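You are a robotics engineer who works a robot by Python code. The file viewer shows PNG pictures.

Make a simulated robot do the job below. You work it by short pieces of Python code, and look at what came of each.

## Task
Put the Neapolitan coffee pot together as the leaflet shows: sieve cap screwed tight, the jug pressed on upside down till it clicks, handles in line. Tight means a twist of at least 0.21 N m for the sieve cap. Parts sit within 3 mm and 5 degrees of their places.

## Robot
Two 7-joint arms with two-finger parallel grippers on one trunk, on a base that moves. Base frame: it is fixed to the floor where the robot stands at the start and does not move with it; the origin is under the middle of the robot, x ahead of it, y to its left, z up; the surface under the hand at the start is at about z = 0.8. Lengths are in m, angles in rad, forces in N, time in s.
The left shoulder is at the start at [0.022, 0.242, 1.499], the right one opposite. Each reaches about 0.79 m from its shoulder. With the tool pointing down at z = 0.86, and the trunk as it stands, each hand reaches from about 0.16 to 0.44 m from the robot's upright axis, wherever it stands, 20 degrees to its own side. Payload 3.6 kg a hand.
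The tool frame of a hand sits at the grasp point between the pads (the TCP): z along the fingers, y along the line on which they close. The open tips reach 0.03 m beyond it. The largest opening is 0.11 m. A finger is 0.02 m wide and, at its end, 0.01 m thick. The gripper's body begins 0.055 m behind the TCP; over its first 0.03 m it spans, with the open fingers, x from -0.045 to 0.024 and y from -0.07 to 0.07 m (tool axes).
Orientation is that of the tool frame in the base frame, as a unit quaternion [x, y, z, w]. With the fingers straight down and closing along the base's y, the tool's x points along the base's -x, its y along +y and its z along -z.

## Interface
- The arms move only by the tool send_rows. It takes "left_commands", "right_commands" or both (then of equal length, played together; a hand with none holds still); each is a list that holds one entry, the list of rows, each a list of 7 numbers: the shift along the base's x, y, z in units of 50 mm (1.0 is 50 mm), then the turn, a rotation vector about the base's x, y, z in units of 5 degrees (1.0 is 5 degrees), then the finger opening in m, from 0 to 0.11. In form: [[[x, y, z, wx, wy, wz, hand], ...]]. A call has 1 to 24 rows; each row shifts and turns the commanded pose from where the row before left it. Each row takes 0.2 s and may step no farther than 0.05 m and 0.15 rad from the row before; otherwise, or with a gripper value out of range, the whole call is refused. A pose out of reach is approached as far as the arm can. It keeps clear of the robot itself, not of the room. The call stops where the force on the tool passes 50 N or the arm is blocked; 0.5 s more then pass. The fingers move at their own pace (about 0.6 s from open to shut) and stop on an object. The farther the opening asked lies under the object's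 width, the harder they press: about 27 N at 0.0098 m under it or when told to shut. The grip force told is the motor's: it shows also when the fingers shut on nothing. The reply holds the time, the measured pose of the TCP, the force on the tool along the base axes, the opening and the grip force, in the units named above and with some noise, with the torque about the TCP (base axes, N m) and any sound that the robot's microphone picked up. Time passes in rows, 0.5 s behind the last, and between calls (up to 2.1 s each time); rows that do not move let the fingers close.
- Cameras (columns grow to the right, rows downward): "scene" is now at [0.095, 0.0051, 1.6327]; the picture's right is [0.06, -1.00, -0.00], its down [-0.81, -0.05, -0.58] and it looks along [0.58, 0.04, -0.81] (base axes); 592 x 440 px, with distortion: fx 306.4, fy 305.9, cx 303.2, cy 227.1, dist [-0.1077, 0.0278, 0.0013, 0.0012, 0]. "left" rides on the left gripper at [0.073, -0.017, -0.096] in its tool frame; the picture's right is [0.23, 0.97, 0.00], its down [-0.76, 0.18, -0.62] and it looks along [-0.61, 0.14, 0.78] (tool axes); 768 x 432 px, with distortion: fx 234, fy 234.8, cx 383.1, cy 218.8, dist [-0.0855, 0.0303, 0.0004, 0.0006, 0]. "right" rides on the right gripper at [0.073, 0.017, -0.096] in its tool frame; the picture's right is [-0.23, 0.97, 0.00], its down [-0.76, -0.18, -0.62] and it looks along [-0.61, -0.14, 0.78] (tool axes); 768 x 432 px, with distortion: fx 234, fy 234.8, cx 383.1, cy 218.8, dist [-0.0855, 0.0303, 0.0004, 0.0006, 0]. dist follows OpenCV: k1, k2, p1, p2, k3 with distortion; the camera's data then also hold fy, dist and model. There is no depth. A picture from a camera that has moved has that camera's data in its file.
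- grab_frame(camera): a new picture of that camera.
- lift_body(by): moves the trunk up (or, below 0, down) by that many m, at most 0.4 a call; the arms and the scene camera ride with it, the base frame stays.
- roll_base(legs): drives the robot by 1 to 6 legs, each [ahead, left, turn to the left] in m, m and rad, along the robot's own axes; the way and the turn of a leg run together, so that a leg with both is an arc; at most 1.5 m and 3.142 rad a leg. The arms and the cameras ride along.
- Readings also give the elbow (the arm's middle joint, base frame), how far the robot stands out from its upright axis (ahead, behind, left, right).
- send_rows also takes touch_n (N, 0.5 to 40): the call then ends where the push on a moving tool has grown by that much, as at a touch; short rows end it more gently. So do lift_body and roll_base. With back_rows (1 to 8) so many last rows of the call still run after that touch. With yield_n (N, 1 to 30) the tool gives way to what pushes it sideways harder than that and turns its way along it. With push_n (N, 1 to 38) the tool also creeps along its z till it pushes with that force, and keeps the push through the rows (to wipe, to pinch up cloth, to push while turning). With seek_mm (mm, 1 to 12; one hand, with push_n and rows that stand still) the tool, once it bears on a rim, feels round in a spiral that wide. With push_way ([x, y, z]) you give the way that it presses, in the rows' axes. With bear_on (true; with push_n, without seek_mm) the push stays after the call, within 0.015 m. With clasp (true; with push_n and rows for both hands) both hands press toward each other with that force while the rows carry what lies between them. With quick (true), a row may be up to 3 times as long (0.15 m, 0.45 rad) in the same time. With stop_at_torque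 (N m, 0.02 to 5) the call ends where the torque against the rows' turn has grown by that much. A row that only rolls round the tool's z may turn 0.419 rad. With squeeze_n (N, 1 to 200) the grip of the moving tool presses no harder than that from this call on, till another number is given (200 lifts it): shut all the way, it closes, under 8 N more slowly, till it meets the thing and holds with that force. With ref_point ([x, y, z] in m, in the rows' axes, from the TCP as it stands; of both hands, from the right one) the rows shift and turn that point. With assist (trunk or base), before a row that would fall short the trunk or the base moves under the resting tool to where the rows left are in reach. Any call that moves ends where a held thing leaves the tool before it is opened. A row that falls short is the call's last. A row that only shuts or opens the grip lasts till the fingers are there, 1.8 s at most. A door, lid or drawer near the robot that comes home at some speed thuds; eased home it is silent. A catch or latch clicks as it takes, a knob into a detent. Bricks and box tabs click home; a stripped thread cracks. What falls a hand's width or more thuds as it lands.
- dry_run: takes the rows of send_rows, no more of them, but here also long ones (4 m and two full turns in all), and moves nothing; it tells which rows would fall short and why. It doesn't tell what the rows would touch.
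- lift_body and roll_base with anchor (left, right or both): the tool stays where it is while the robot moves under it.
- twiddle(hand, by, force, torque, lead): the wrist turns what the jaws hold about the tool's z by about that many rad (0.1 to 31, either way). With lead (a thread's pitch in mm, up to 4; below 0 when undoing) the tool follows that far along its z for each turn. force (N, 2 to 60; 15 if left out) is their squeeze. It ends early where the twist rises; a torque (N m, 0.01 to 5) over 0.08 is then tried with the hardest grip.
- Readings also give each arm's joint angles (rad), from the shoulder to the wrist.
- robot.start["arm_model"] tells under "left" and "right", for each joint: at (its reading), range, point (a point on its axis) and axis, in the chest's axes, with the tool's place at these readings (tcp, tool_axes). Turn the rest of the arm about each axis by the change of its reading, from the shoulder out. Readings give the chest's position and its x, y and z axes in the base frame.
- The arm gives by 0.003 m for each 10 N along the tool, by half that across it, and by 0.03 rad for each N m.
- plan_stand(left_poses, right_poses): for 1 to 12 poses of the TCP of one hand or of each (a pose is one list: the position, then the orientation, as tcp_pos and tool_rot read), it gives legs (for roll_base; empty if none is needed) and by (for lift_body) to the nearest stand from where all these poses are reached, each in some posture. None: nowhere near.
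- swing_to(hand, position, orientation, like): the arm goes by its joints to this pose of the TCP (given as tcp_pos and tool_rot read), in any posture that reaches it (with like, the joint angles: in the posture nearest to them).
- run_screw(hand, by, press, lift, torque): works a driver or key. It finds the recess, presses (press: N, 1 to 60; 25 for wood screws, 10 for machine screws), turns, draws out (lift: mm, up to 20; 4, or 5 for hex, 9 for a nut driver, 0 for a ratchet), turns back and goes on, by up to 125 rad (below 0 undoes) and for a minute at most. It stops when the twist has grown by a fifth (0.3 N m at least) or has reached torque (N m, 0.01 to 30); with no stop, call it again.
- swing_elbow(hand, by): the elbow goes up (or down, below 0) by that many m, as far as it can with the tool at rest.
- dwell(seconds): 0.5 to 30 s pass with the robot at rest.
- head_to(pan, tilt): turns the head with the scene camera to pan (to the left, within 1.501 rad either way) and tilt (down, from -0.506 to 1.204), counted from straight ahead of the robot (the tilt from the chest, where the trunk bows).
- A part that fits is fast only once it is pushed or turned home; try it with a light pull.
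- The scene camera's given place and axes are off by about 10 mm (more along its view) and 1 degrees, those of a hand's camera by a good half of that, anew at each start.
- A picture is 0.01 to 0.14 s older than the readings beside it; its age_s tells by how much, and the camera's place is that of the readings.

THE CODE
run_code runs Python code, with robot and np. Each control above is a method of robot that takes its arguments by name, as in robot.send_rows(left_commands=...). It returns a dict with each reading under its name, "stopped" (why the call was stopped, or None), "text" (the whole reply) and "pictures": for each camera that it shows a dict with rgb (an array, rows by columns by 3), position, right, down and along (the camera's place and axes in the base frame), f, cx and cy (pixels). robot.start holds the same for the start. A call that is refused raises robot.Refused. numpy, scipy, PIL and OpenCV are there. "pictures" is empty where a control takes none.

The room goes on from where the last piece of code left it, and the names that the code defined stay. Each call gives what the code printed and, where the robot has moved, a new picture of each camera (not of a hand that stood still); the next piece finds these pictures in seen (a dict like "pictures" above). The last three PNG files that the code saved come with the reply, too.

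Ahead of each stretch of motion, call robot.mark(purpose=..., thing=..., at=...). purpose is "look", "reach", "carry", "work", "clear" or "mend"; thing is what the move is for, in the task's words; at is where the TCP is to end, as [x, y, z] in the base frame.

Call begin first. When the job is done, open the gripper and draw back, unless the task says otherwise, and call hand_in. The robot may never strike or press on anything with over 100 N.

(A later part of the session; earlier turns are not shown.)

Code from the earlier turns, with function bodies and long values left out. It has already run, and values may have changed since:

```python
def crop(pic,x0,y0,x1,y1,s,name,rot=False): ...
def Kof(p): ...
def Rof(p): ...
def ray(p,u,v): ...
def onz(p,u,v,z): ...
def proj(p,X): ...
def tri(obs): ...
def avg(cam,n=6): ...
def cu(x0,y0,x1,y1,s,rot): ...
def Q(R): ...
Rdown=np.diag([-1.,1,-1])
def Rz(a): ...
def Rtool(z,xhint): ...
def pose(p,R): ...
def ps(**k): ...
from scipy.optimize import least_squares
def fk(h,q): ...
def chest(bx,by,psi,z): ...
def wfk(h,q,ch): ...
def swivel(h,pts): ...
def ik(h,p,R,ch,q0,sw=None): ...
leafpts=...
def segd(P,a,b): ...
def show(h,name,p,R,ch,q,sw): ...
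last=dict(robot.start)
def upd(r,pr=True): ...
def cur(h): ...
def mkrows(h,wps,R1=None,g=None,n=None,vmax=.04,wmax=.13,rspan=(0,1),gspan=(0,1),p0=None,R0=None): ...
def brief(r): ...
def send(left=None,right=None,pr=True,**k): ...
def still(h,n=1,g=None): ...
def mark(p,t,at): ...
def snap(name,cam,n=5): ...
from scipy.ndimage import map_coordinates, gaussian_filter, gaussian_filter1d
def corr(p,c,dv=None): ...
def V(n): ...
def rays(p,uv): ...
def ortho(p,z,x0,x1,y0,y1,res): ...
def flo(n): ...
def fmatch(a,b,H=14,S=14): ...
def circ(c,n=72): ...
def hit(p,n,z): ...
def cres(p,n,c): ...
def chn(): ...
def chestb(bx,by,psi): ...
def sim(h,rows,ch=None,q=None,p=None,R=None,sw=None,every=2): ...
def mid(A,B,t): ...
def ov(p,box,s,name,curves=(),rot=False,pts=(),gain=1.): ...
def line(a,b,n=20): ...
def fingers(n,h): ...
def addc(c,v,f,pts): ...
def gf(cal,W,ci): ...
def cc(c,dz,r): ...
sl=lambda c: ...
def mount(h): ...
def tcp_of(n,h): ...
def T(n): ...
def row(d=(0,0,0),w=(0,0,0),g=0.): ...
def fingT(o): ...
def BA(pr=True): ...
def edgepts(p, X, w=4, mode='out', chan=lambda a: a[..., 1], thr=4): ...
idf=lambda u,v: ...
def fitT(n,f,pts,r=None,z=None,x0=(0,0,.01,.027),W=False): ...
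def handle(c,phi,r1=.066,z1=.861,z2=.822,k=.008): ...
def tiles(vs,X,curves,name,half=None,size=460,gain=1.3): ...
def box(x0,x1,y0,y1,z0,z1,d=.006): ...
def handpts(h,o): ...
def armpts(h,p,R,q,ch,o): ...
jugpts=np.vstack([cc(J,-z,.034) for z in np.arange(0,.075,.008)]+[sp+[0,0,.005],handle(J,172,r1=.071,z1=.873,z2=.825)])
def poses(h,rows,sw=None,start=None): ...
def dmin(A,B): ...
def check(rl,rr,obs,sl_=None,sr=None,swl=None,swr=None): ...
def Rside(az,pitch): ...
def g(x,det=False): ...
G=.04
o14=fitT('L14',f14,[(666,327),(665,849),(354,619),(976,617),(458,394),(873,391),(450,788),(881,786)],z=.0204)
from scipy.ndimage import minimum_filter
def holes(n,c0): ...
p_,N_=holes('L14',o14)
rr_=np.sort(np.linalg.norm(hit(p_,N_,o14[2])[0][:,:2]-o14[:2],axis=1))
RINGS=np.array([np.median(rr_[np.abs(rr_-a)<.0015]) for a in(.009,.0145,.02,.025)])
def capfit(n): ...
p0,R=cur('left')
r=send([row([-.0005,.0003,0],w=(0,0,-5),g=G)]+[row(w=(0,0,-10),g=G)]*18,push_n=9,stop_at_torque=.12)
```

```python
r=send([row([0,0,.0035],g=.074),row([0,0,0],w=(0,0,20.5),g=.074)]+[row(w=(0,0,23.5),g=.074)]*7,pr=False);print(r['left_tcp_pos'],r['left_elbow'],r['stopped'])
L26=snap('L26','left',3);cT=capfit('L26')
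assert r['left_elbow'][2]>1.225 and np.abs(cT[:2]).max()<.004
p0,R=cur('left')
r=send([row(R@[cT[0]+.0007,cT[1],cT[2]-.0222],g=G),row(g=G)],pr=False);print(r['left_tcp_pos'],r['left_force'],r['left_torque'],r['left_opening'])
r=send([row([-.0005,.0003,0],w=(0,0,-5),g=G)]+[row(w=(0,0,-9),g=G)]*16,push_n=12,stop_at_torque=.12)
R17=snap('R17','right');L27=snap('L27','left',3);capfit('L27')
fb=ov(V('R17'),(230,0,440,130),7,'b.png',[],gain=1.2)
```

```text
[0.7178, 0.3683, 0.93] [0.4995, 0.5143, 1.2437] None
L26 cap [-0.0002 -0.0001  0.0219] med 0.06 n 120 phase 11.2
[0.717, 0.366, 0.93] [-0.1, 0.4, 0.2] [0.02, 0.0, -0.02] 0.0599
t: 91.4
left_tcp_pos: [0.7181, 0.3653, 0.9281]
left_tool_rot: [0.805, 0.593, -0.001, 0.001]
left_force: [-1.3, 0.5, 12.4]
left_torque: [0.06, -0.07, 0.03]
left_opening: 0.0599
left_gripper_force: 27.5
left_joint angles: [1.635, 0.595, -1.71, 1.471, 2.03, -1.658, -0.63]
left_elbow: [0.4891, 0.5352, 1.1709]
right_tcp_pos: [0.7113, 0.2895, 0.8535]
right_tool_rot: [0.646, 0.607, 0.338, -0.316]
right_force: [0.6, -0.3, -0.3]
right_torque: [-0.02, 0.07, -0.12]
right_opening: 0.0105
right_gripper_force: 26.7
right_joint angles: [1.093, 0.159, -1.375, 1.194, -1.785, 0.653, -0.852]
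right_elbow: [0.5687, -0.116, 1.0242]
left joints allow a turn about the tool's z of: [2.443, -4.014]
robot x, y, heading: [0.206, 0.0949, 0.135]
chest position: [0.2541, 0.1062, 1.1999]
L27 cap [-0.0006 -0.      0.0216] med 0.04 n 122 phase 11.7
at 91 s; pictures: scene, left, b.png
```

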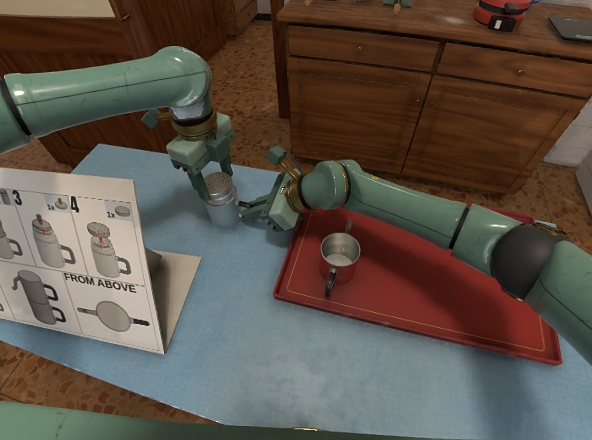

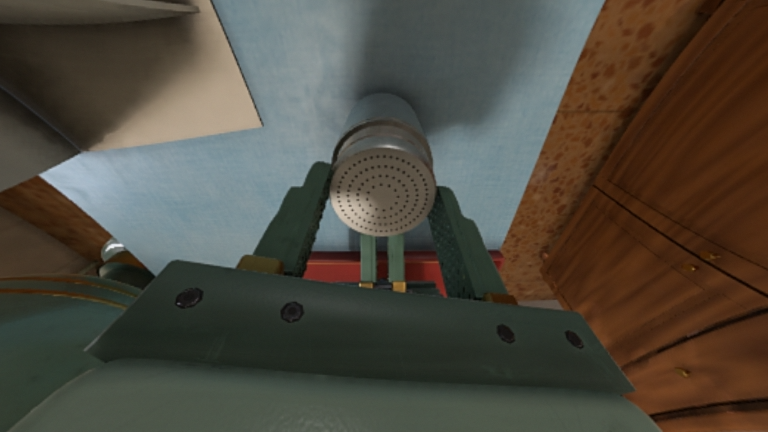

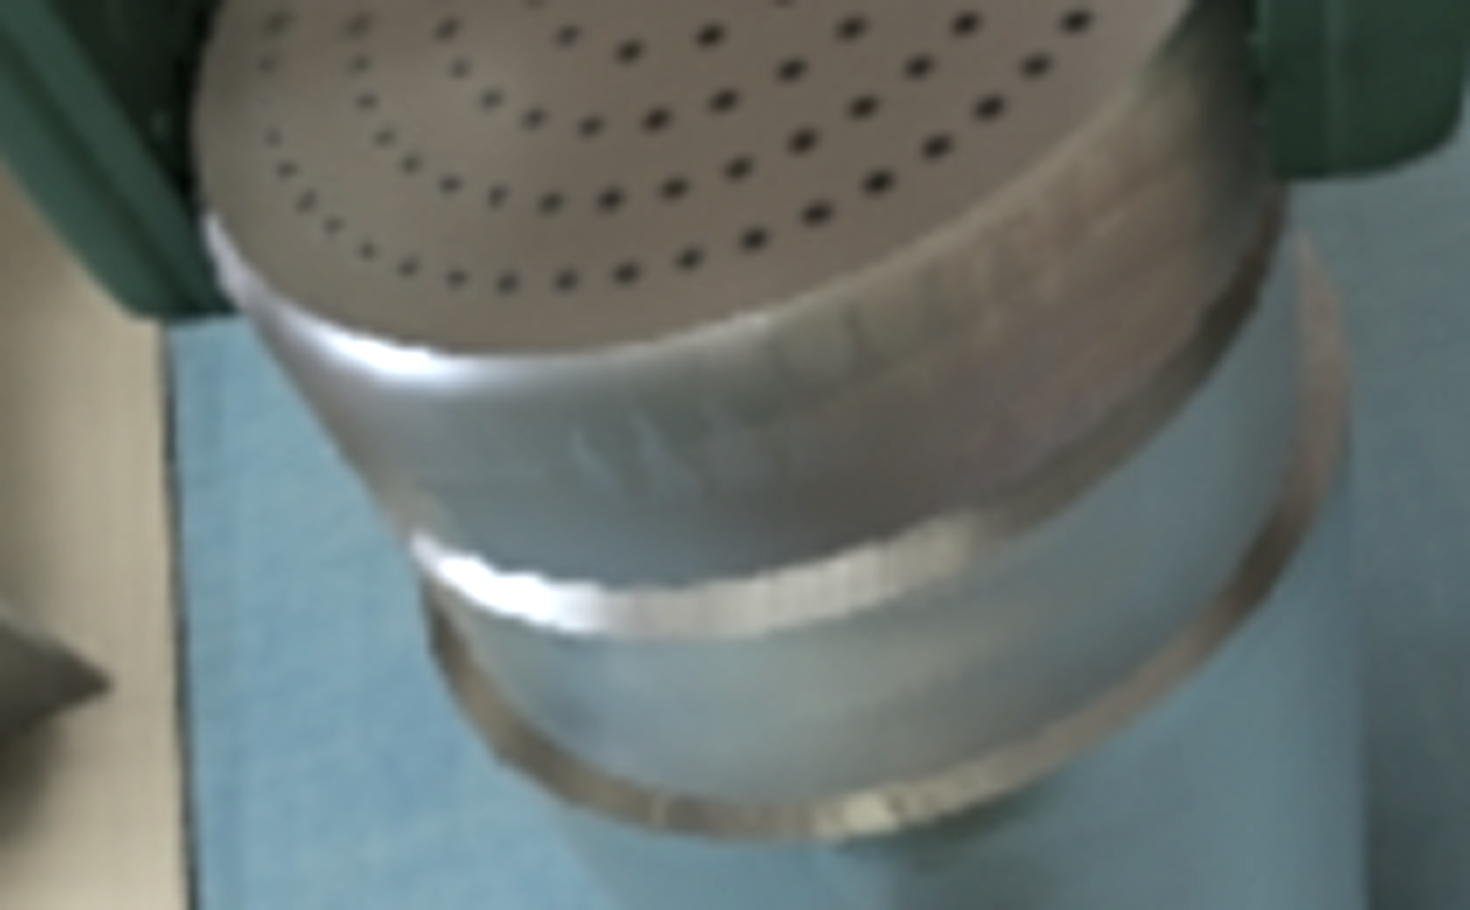

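```python
r=upd(robot.swing_elbow(hand='left',by=.065),False);print(r['left_elbow'],r['left_force'],r['left_joint angles'])
r=send([row(w=(0,0,-4),g=G)]+[row(w=(0,0,-7),g=G)]*18,push_n=14,stop_at_torque=.12)
R18=snap('R18','right');L28=snap('L28','left',3);capfit('L28')
fb=ov(V('R18'),(230,0,440,130),7,'b.png',[],gain=1.2)
```

```text
[0.5015, 0.5176, 1.2326] [-0.9, 0.5, 11.4] [1.888, 0.518, -2.117, 1.47, 2.175, -1.344, -0.778]
t: 96.6
left_tcp_pos: [0.7172, 0.3657, 0.9271]
left_tool_rot: [0.876, -0.482, 0.003, -0.001]
left_force: [-0.3, 0.1, 13.3]
left_torque: [-0.17, 0.13, 0.06]
left_opening: 0.0599
left_gripper_force: 27.3
left_joint angles: [1.623, 0.6, -1.693, 1.478, 2.016, -1.663, -2.899]
left_elbow: [0.488, 0.5359, 1.1721]
right_tcp_pos: [0.7112, 0.2894, 0.8535]
right_tool_rot: [0.645, 0.609, 0.337, -0.315]
right_force: [0.5, -1.0, -0.2]
right_torque: [-0.11, 0.11, -0.08]
right_opening: 0.0105
right_gripper_force: 27.4
right_joint angles: [1.094, 0.159, -1.377, 1.196, -1.787, 0.653, -0.85]
right_elbow: [0.5687, -0.116, 1.0242]
left joints allow a turn about the tool's z of: [0.175, -6.283]
robot x, y, heading: [0.2061, 0.0949, 0.135]
chest position: [0.254, 0.1061, 1.1999]
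L28 cap [-0.0004 -0.0001  0.0211] med 0.07 n 142 phase 11.8
at 97 s; pictures: scene, left, b.png
```

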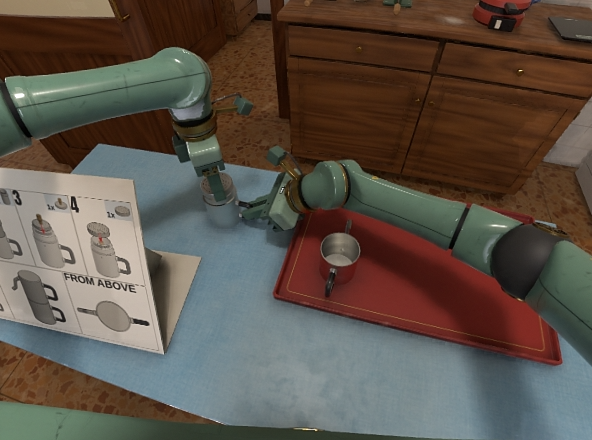

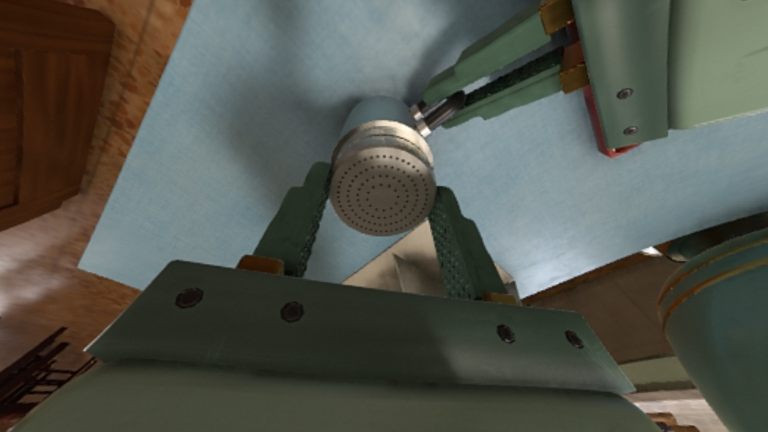

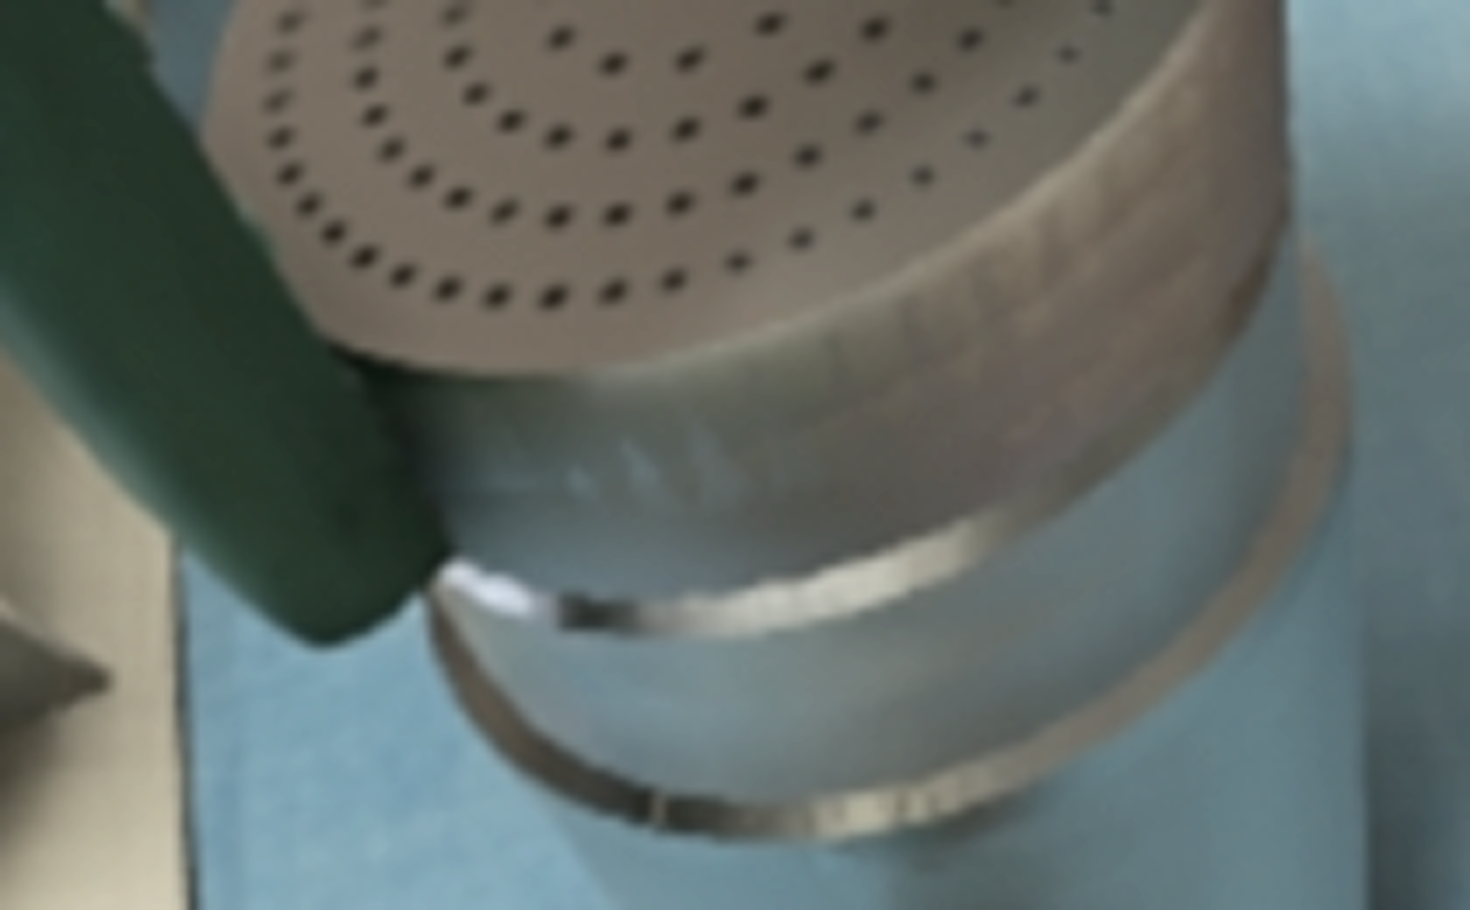

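```python
r=send([row([0,0,.006],g=.074)]+[row(w=(0,0,23.5),g=.074)]*11,pr=False);print(r['left_tcp_pos'],r['left_elbow'],r['stopped'])
L29=snap('L29','left',3);cT=capfit('L29')
assert r['left_elbow'][2]>1.225 and np.abs(cT[:2]).max()<.004
p0,R=cur('left')
r=send([row(R@[cT[0]+.0005,cT[1],cT[2]-.022],g=G),row(g=G)],pr=False);print(r['left_tcp_pos'],r['left_force'],r['left_torque'],r['left_opening'])
r=send([row([-.001,.0003,0],w=(0,0,-4),g=G)]+[row(w=(0,0,-7),g=G)]*22,push_n=15,stop_at_torque=.12)
R19=snap('R19','right');L30=snap('L30','left',3);capfit('L30')
fb=ov(V('R19'),(230,0,440,130),7,'b.png',[],gain=1.2)
```

```text
[0.7171, 0.3674, 0.9269] [0.5001, 0.5157, 1.2411] None
L29 cap [-0.0012 -0.0008  0.0199] med 0.07 n 124 phase 0.1
[0.7188, 0.3651, 0.9273] [0.0, 0.5, -0.6] [0.0, -0.01, 0.04] 0.0609
t: 103.8
left_tcp_pos: [0.7185, 0.3647, 0.9218]
left_tool_rot: [0.681, 0.733, 0.001, 0.003]
left_force: [-0.2, 0.0, -0.6]
left_torque: [0.09, 0.0, 0.0]
left_opening: 0.0612
left_gripper_force: 26.7
left_joint angles: [1.702, 0.581, -1.831, 1.468, 2.049, -1.553, -0.297]
left_elbow: [0.4934, 0.5335, 1.1861]
right_tcp_pos: [0.7118, 0.2897, 0.8535]
right_tool_rot: [0.646, 0.608, 0.337, -0.315]
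right_force: [-0.4, -0.6, 0.1]
right_torque: [0.0, 0.02, 0.01]
right_opening: 0.0105
right_gripper_force: 26.6
right_joint angles: [1.094, 0.159, -1.377, 1.196, -1.785, 0.653, -0.85]
right_elbow: [0.568, -0.1157, 1.0235]
left joints allow a turn about the tool's z of: [2.793, -3.665]
robot x, y, heading: [0.2061, 0.0949, 0.135]
chest position: [0.2541, 0.1053, 1.198]
stopped in row 17 (left hand): the torque grew by the amount asked; the commanded pose is now the measured one
L30 cap [-0.0005  0.      0.017 ] med 0.05 n 125 phase -0.5
at 104 s; pictures: scene, left, b.png
```

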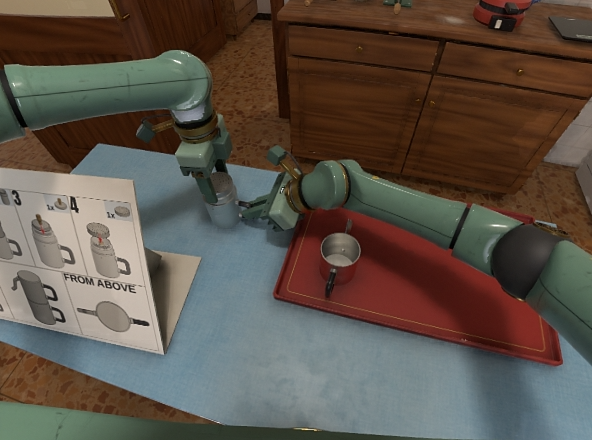

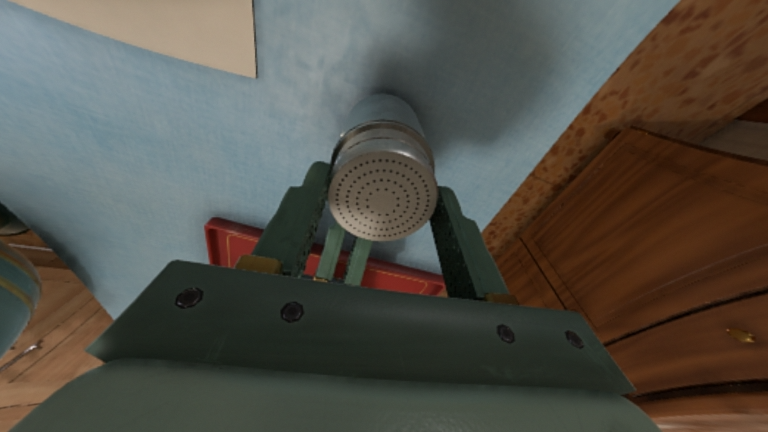

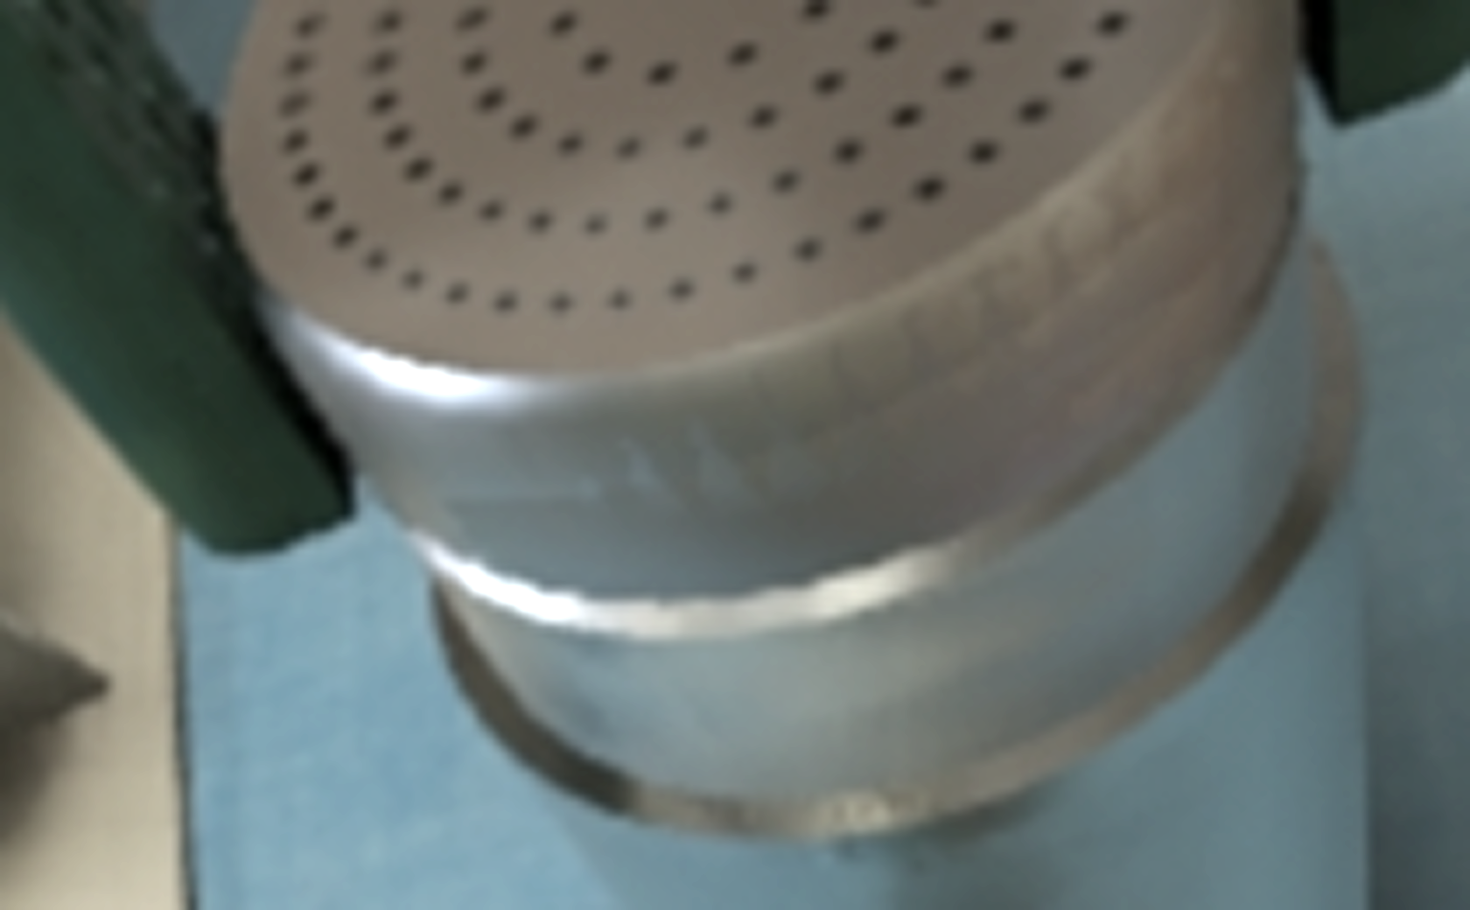

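```python
C=np.array([.7182,.3655]);ZR=.8768
def holdpose(az,pitch,zc=ZR+.0012,s=.004):
    R=Rside(az,pitch);a=np.radians(az);corner=np.r_[C+s*np.array([np.cos(a),np.sin(a)]),zc];return corner-R@[-.01,0,.03],R
traypts=np.vstack([line([.552,.214,.822],[.86,.19,.822],40),line([.552,.214,.822],[.52,-.27,.822],60)])
Hb=handle(np.r_[C,0,0],-93,r1=.071,z1=.864,z2=.815)
obs=np.vstack([jugpts,traypts,Hb]);ch=chn()
pl=np.r_[C,.930];qL=np.array(last['left_joint angles']);LA=np.vstack([handpts('left',.06)@(Rz(y)@Rdown).T+pl for y in(-10,-30,-50,-70)])
for az in[35,45,55,65,75,87]:
    LA=np.vstack([handpts('left',.06)@(Rz(az-90+y)@Rdown).T+pl for y in(-30,-15,0,15,30)])
    for pitch in[6,12]:
        p,R=holdpose(az,pitch);rr=mkrows('right',[p],R,n=12);a=poses('right',rr,sw=75)[-1];B=armpts('right',*a[:3],ch,.067)
        print(az,pitch,'L %.3f jug %.3f tray %.3f handle %.3f leaf %.3f e %.3f'%(dmin(B,LA),dmin(B,jugpts),dmin(B,traypts),dmin(B,Hb),dmin(B,leafpts),a[4]),np.round(a[2],2))
print(swivel('right',wfk('right',last['right_joint angles'],ch)[2]))
```

```text
35 6 L 0.005 jug 0.029 tray 0.024 handle 0.017 leaf 0.009 e 0.034 [ 0.3  -0.4  -0.52  1.2  -2.86  0.01 -0.53]
35 12 L 0.005 jug 0.026 tray 0.035 handle 0.020 leaf 0.011 e 0.046 [ 0.31 -0.4  -0.5   1.24 -2.86  0.14 -0.59]
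45 6 L 0.005 jug 0.011 tray 0.035 handle 0.018 leaf 0.024 e 0.019 [ 0.39 -0.29 -0.63  1.23 -2.86  0.13 -0.42]
45 12 L 0.005 jug 0.017 tray 0.051 handle 0.022 leaf 0.027 e 0.027 [ 0.39 -0.32 -0.58  1.27 -2.86  0.29 -0.53]
55 6 L 0.005 jug 0.002 tray 0.038 handle 0.020 leaf 0.041 e 0.013 [ 0.59 -0.09 -0.9   1.24 -2.86  0.15 -0.05]
55 12 L 0.005 jug 0.009 tray 0.052 handle 0.024 leaf 0.043 e 0.018 [ 0.64 -0.08 -0.92  1.28 -2.86  0.32 -0.08]
65 6 L 0.005 jug 0.002 tray 0.037 handle 0.018 leaf 0.059 e 0.006 [ 0.82  0.04 -1.19  1.21 -2.86  0.04  0.35]
65 12 L 0.005 jug 0.015 tray 0.052 handle 0.021 leaf 0.062 e 0.007 [ 0.89  0.06 -1.25  1.26 -2.86  0.2   0.36]
75 6 L 0.005 jug 0.002 tray 0.038 handle 0.015 leaf 0.071 e 0.000 [ 1.09  0.08 -1.59  1.11  0.76  0.25 -3.  ]
75 12 L 0.005 jug 0.015 tray 0.053 handle 0.018 leaf 0.072 e 0.000 [ 1.13  0.09 -1.59  1.17  0.88  0.07 -3.  ]
87 6 L 0.005 jug 0.008 tray 0.040 handle 0.013 leaf 0.078 e 0.000 [ 1.13  0.02 -1.56  0.89 -0.12  0.56 -2.3 ]
87 12 L 0.005 jug 0.027 tray 0.055 handle 0.016 leaf 0.079 e 0.000 [ 1.16  0.04 -1.55  0.97 -0.38  0.44 -1.98]
65.96979183838172
at 104 s; pictures: none, as the robot has not moved
```

```python
pH,RH=holdpose(89,13,zc=ZR+.002);print(pH)
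p0=cur('right')[0]
rr=[row(g=.05)]+mkrows('right',[p0+[.002,.016,.028],pH],RH,g=.085,gspan=(0,.01),n=7)
rl=[row([0,0,.005],g=.074)]+[row(w=(0,0,110/7),g=.074)]*7
for sw in[55,70]:a,b=check(rl,rr,jugpts,swr=sw)
potpts=np.vstack([circ(np.r_[C,z,.034]) for z in np.arange(.81,.88,.005)]+[circ(np.r_[C,z,.031]) for z in np.arange(.88,.907,.005)])
print([round(dmin(handpts('right',x[3])@x[1].T+x[0],potpts),3) for x in poses('right',rr)])
B=handpts('right',.067);B=B[B[:,2]<-.056]@RH.T+pH
print([round(dmin(B,handpts('left',.06)@(Rz(y)@Rdown).T+pl),3) for y in(-60,-30,-15,0,15,30)])
print(robot.dry_run(left_commands=[rl],right_commands=[rr])['text'])
```

```text
[0.7178 0.3425 0.8953]
0 LR 0.049 Lobs 0.197 Robs 0.026 Lleaf 0.057 Rleaf 0.092 zmin 0.828 e 0.000 0.000 [ 2.1 -1.6 -0.3] [-1.8  0.7 -0.9]
1 LR 0.044 Lobs 0.187 Robs 0.027 Lleaf 0.057 Rleaf 0.078 zmin 0.834 e 0.000 0.000 [ 2.1 -1.6 -0. ] [-1.8  0.7 -0.9]
2 LR 0.033 Lobs 0.183 Robs 0.030 Lleaf 0.057 Rleaf 0.078 zmin 0.845 e 0.000 0.000 [ 2.1 -1.6  0.3] [-1.7  0.6 -1. ]
3 LR 0.019 Lobs 0.182 Robs 0.037 Lleaf 0.057 Rleaf 0.077 zmin 0.857 e 0.000 0.000 [ 2.1 -1.6  0.5] [-1.6  0.6 -1.1]
4 LR 0.018 Lobs 0.181 Robs 0.042 Lleaf 0.057 Rleaf 0.075 zmin 0.866 e 0.000 0.000 [ 2.1 -1.6  0.8] [-1.4  0.6 -1.2]
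5 LR 0.023 Lobs 0.181 Robs 0.037 Lleaf 0.057 Rleaf 0.074 zmin 0.866 e 0.000 0.000 [ 2.1 -1.6  1.1] [-1.3  0.6 -1.4]
6 LR 0.017 Lobs 0.184 Robs 0.032 Lleaf 0.057 Rleaf 0.074 zmin 0.865 e 0.000 0.000 [ 2.1 -1.6  1.4] [-1.1  0.6 -1.6]
7 LR 0.013 Lobs 0.192 Robs 0.029 Lleaf 0.057 Rleaf 0.072 zmin 0.864 e 0.000 0.000 [ 2.1 -1.6  1.6] [-1.1  0.6 -1.7]
0 LR 0.049 Lobs 0.197 Robs 0.026 Lleaf 0.057 Rleaf 0.092 zmin 0.828 e 0.000 0.000 [ 2.1 -1.6 -0.3] [-1.8  0.6 -0.9]
1 LR 0.044 Lobs 0.187 Robs 0.027 Lleaf 0.057 Rleaf 0.078 zmin 0.834 e 0.000 0.000 [ 2.1 -1.6 -0. ] [-1.7  0.6 -0.9]
2 LR 0.033 Lobs 0.183 Robs 0.030 Lleaf 0.057 Rleaf 0.078 zmin 0.845 e 0.000 0.000 [ 2.1 -1.6  0.3] [-1.6  0.6 -1. ]
3 LR 0.019 Lobs 0.182 Robs 0.037 Lleaf 0.057 Rleaf 0.077 zmin 0.857 e 0.000 0.000 [ 2.1 -1.6  0.5] [-1.4  0.5 -1.1]
4 LR 0.018 Lobs 0.181 Robs 0.043 Lleaf 0.057 Rleaf 0.075 zmin 0.866 e 0.000 0.000 [ 2.1 -1.6  0.8] [-1.2  0.5 -1.3]
5 LR 0.023 Lobs 0.181 Robs 0.039 Lleaf 0.057 Rleaf 0.074 zmin 0.866 e 0.000 0.000 [ 2.1 -1.6  1.1] [-1.   0.5 -1.5]
6 LR 0.017 Lobs 0.184 Robs 0.034 Lleaf 0.057 Rleaf 0.074 zmin 0.865 e 0.000 0.000 [ 2.1 -1.6  1.4] [-0.7  0.5 -1.7]
7 LR 0.013 Lobs 0.192 Robs 0.031 Lleaf 0.057 Rleaf 0.072 zmin 0.864 e 0.000 0.000 [ 2.1 -1.6  1.6] [-0.6  0.5 -1.8]
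[np.float64(0.017), np.float64(0.026), np.float64(0.023), np.float64(0.017), np.float64(0.013), np.float64(0.01), np.float64(0.009), np.float64(0.009)]
[np.float64(0.03), np.float64(0.006), np.float64(0.012), np.float64(0.019), np.float64(0.017), np.float64(0.017)]
every row is in reach
at 104 s; pictures: scene
```

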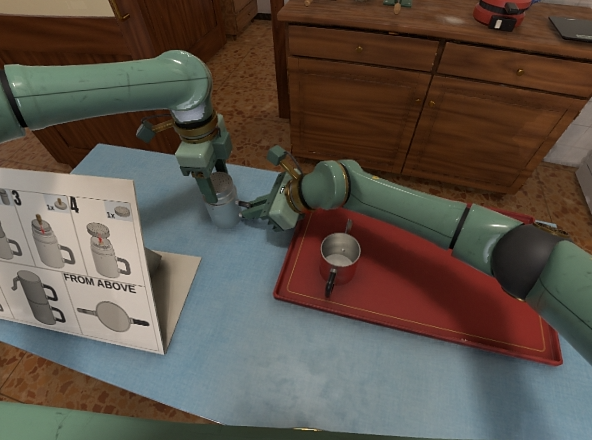

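```python
pH,RH=holdpose(89,10.5,zc=ZR+.002)
rr=[row(g=.05)]+mkrows('right',[p0+[.002,.014,.028],pH],RH,g=.085,gspan=(0,.01),n=8,rspan=(0,.85))
rl=[row([0,0,.0055],g=.074)]+[row(w=(0,0,22),g=.074)]*5+[row(g=.074)]*3
mark('reach','flange of the sleeve, to hold it against the twist',pH)
r=send(rl,rr)
R20=snap('R20','right');L31=snap('L31','left',3);S17=snap('S17','scene');cT=capfit('L31')
fb=ov(T('R20'),(270,90,500,260),6,'b.png',[fingT(r['right_opening'])],gain=1.2)
fc=ov(V('S17'),(160,100,320,240),7,'c.png',[],gain=1.2)
```

```text
t: 106.2
left_tcp_pos: [0.718, 0.3662, 0.9277]
left_tool_rot: [-0.207, 0.978, 0.001, 0.001]
left_force: [0.2, -0.1, 0.4]
left_torque: [-0.01, 0.02, 0.02]
left_opening: 0.0739
left_gripper_force: 0.1
left_joint angles: [1.895, 0.511, -2.129, 1.471, 2.173, -1.335, 1.515]
left_elbow: [0.5019, 0.5184, 1.2326]
right_tcp_pos: [0.7182, 0.3414, 0.8934]
right_tool_rot: [0.55, 0.538, 0.455, -0.448]
right_force: [0.2, -0.4, -0.1]
right_torque: [0.03, 0.02, -0.03]
right_opening: 0.0847
right_gripper_force: 0.1
right_joint angles: [0.908, -0.049, -0.991, 0.918, -1.323, 0.738, -1.693]
right_elbow: [0.5246, -0.0575, 0.9838]
left joints allow a turn about the tool's z of: [4.712, -1.745]
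right joints allow a turn about the tool's z of: [5.76, -1.222]
robot x, y, heading: [0.206, 0.0949, 0.135]
chest position: [0.254, 0.1051, 1.1985]
L31 cap [-0.0004  0.0001  0.0225] med 0.06 n 120 phase -10.7
at 106 s; pictures: scene, right, left, b.png, c.png
```

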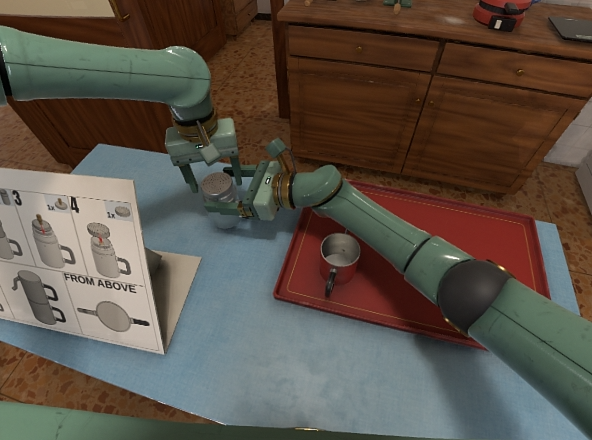

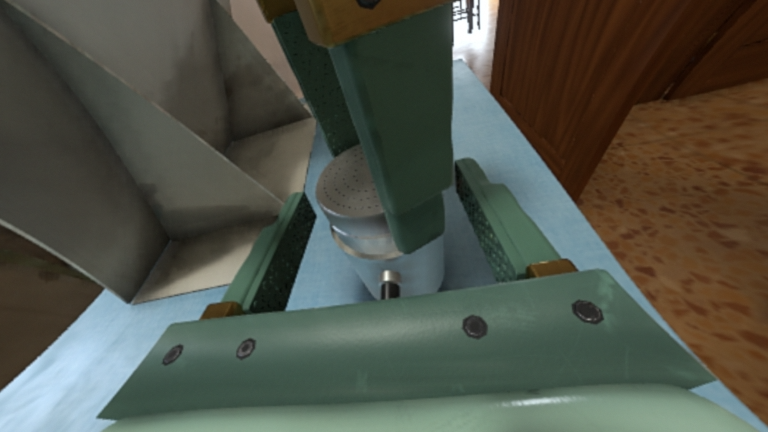

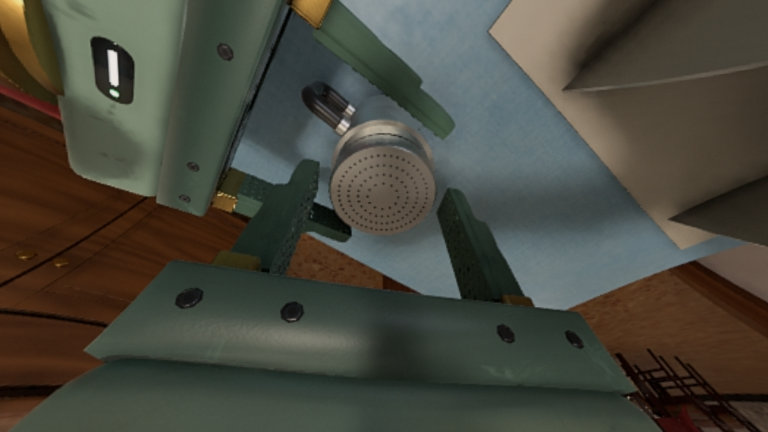

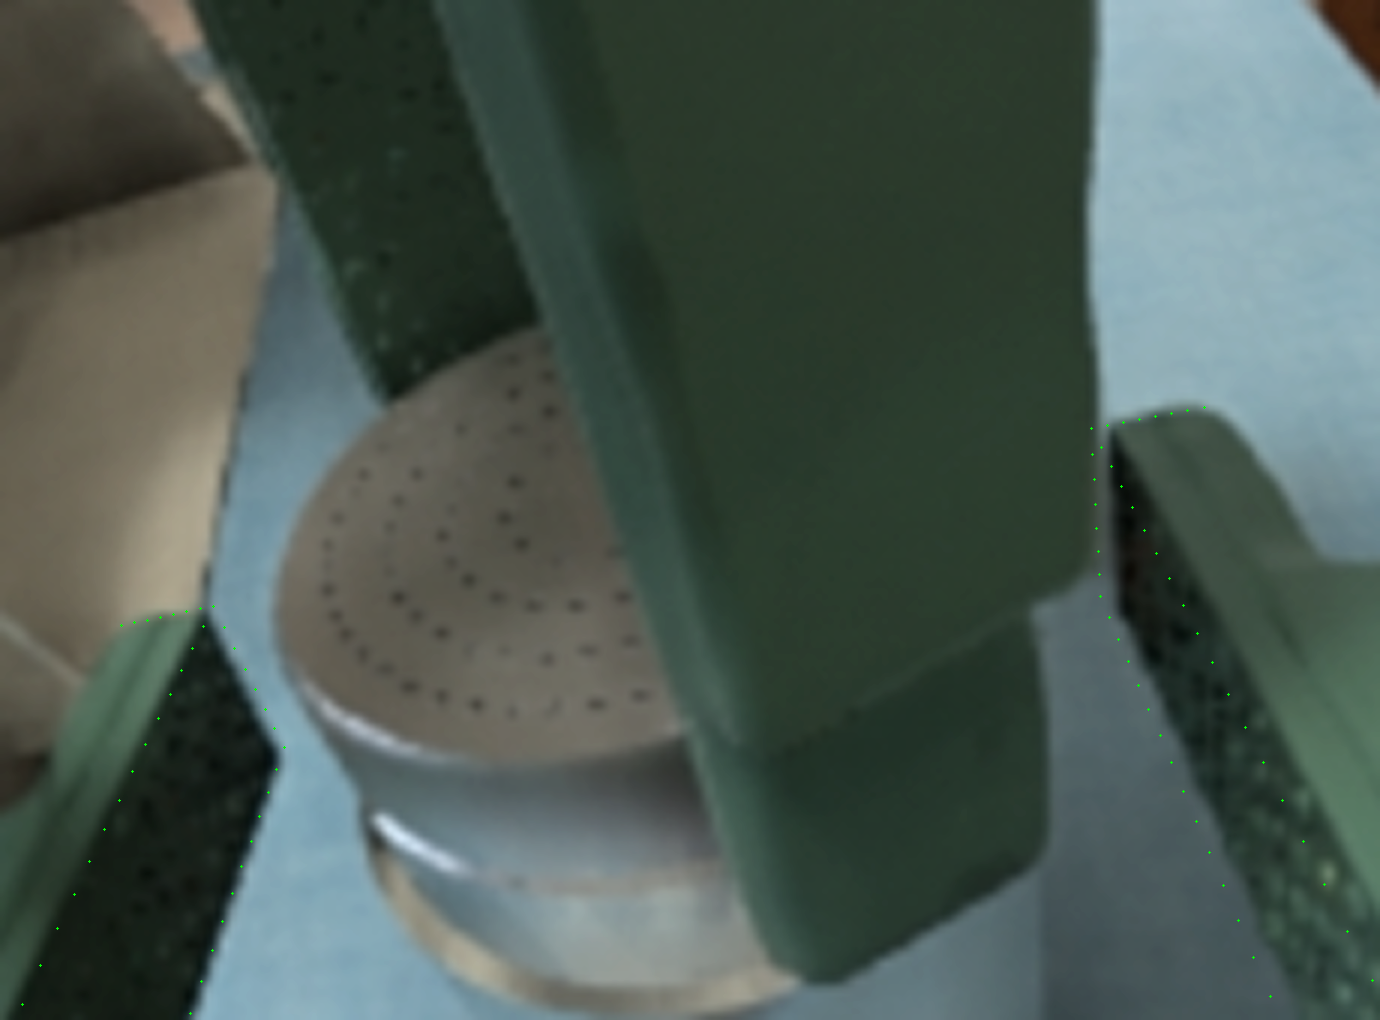

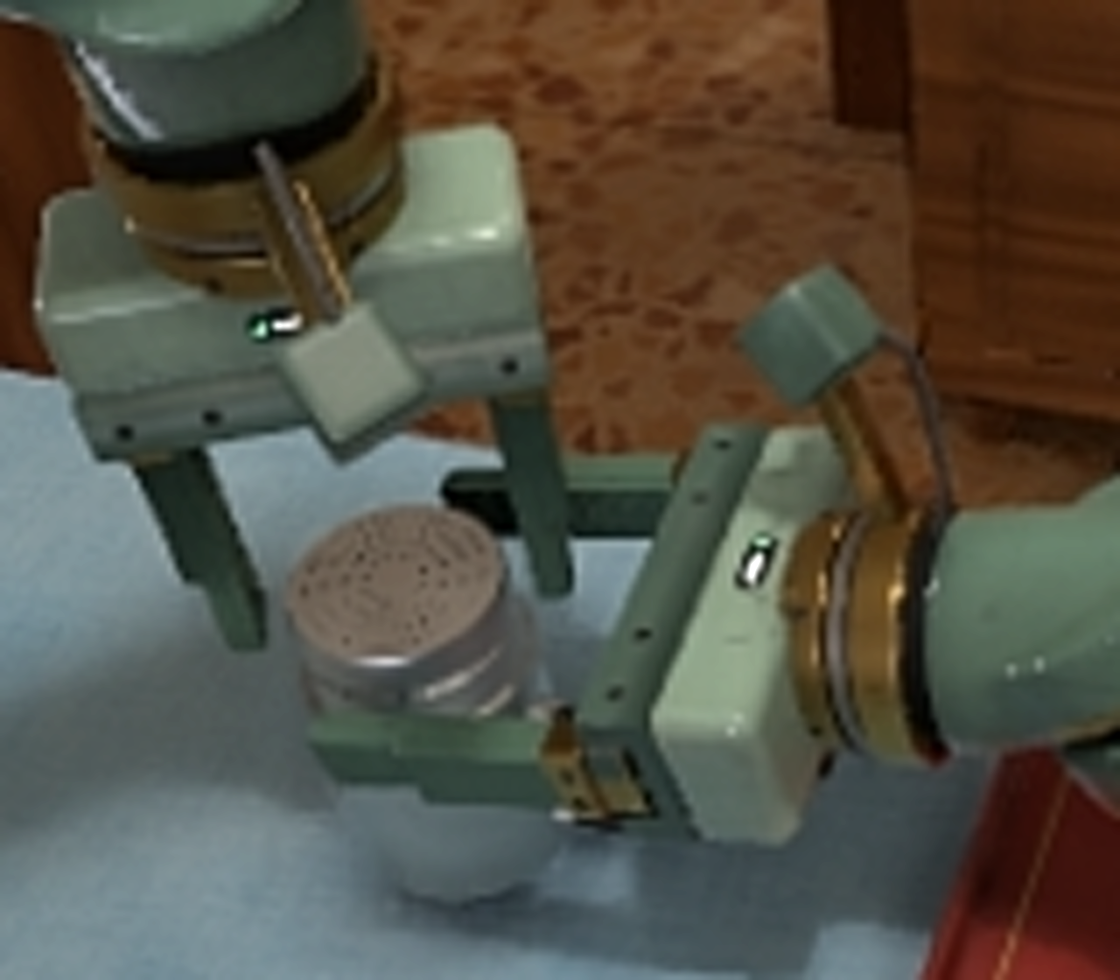

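```python
p,R=cur('right');print('jug room',dmin(armpts('right',p,R,np.array(last['right_joint angles']),chn(),.085),jugpts))
ringR=fitT('R20',fb,[(327,590),(346,634),(409,686),(477,705),(597,704),(640,694),(329,549),(364,473),(513,360),(337,518)],r=.025,x0=np.r_[C,.905,.025],W=True)
flR=fitT('R20',fb,[(362,820),(385,900),(445,968),(540,1005),(650,1015),(740,1003),(790,988)],r=.0337,x0=np.r_[C,.88,.033],W=True)
flR=fitT('R20',fb,[(362,820),(385,900),(445,968),(540,1005),(650,1015),(740,1003),(790,988)],z=ringR[2]-.0277,x0=np.r_[C,.88,.033],W=True)
p,R,o=tcp_of('R20','right');print('right tcp',p,'low corner',p+R@[-.01,0,.03],'rel cap',p+R@[-.01,0,.03]-ringR[:3])
pl_,Rl,_=tcp_of('L31','left');capW=pl_+Rl@cT;print('cap by left',capW)
sh=capW-ringR[:3]
fa=ov(V('L31'),(290,60,480,260),6,'a.png',[fingT(o+.002)@R.T+p+sh,circ(np.r_[capW-[0,0,.0277],.0337])],gain=1.4)
fc=ov(V('S17'),(190,155,270,225),13,'c.png',[fingT(o+.002)@R.T+p+sh,circ(np.r_[capW,.0298]),circ(np.r_[capW-[0,0,.0277],.0337])],gain=1.2)
```

```text
jug room 0.017474108371936727
R20 [0.7196 0.3663 0.9061 0.025 ] med 0.15 max 0.2
R20 [0.7196 0.3656 0.8771 0.0337] med 0.19 max 0.5
R20 [0.7198 0.3644 0.8784 0.0333] med 0.19 max 0.5
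right tcp [0.7194 0.3418 0.8937] low corner [0.7199 0.3695 0.8783] rel cap [ 0.0002  0.0032 -0.0278]
cap by left [0.7194 0.3666 0.9052]
at 106 s; pictures: a.png, c.png
```

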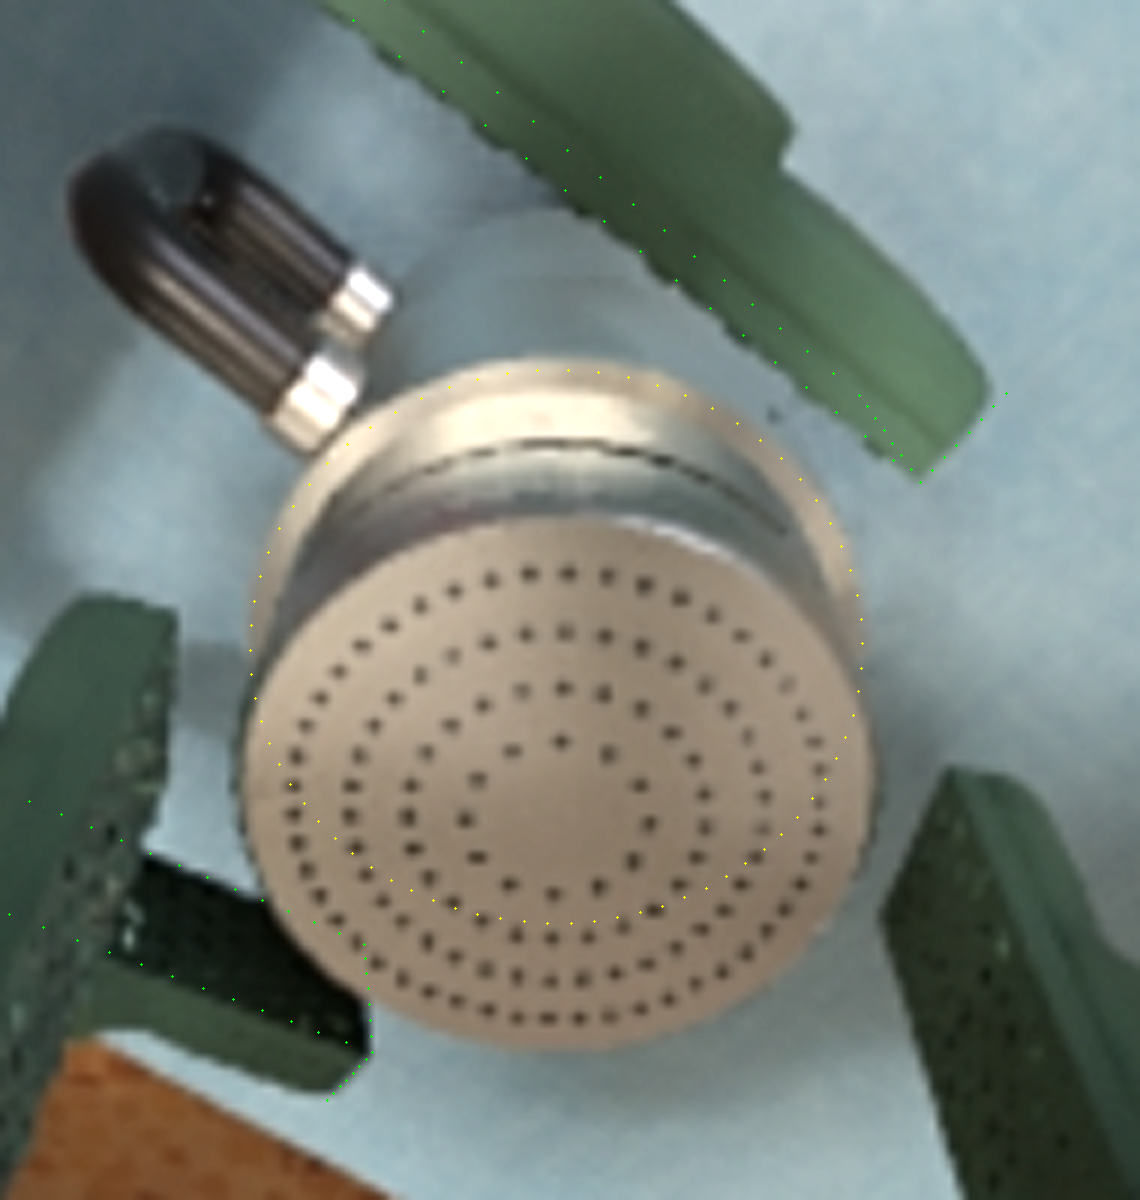

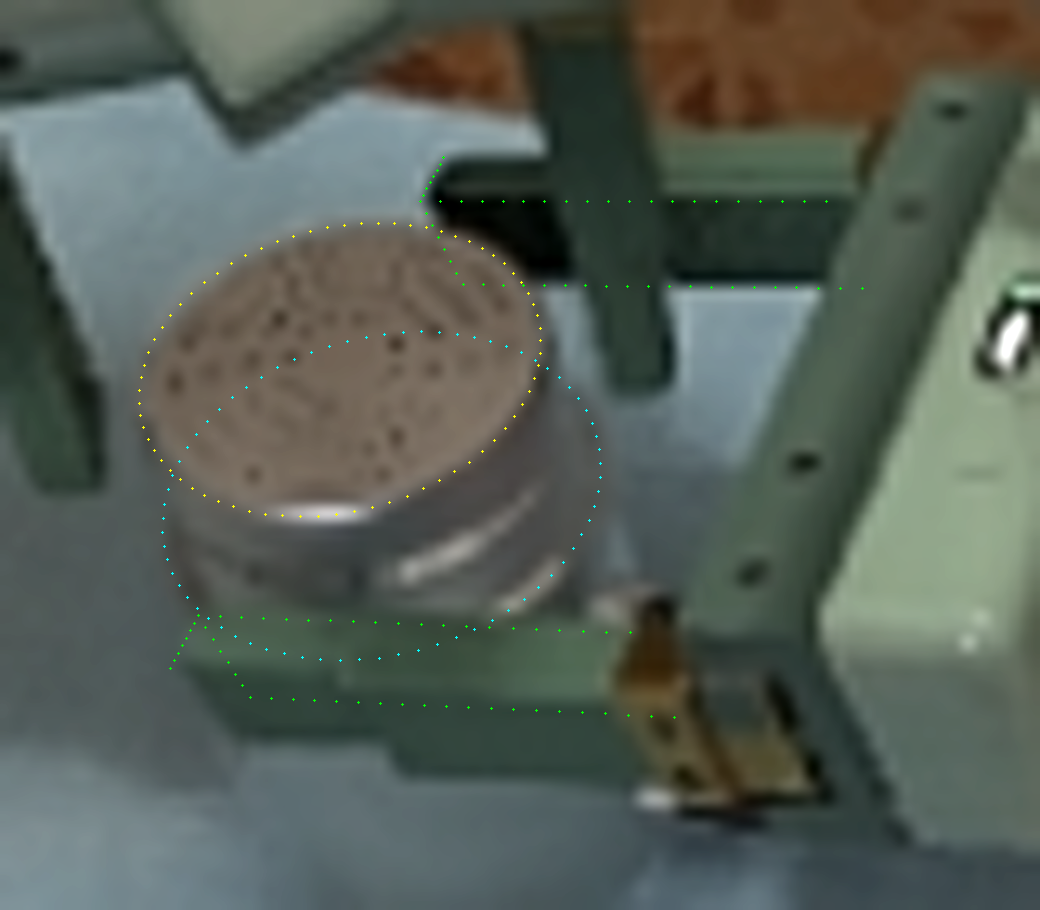

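```python
mark('work','hold the sleeve and screw the sieve cap tight',cur('left')[0])
rl=[row(g=G),row(g=G),row([0,0,.0025],g=G),row(g=G),row(g=G),row(g=G)]
rr=[row([0,.0015,-.0025],g=.078),row(g=.076),row(g=.076),row(g=.076),row(g=.05),row(g=.05)]
r=send(rl,rr)
R21=snap('R21','right');L32=snap('L32','left',3);S18=snap('S18','scene',3);cT=capfit('L32')
fb=ov(T('R21'),(290,130,480,300),7,'b.png',[],gain=1.3)
fa=ov(V('L32'),(290,60,480,260),6,'a.png',[],gain=1.2)
```

```text
t: 107.7
left_tcp_pos: [0.7182, 0.3656, 0.931]
left_tool_rot: [-0.207, 0.978, 0.001, 0.001]
left_force: [2.0, 1.3, -0.4]
left_mean force: [1.14, 0.29, -0.56]
left_torque: [0.02, -0.04, -0.03]
left_opening: 0.061
left_gripper_force: 27.0
left_joint angles: [1.901, 0.513, -2.128, 1.473, 2.176, -1.34, 1.517]
left_elbow: [0.4972, 0.5166, 1.2361]
right_tcp_pos: [0.7177, 0.3427, 0.8914]
right_tool_rot: [0.551, 0.538, 0.455, -0.447]
right_force: [-1.1, 1.0, 0.5]
right_mean force: [-0.91, -0.34, 0.37]
right_torque: [-0.03, -0.02, 0.05]
right_opening: 0.0667
right_gripper_force: 27.2
right_joint angles: [0.906, -0.058, -0.988, 0.899, -1.318, 0.745, -1.712]
right_elbow: [0.5266, -0.0576, 0.9853]
left joints allow a turn about the tool's z of: [4.712, -1.745]
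right joints allow a turn about the tool's z of: [5.76, -1.222]
robot x, y, heading: [0.206, 0.0949, 0.135]
chest position: [0.254, 0.1053, 1.1985]
L32 cap [ 0.0003 -0.0001  0.0221] med 0.08 n 120 phase -10.7
at 108 s; pictures: scene, right, left, b.png, a.png
```

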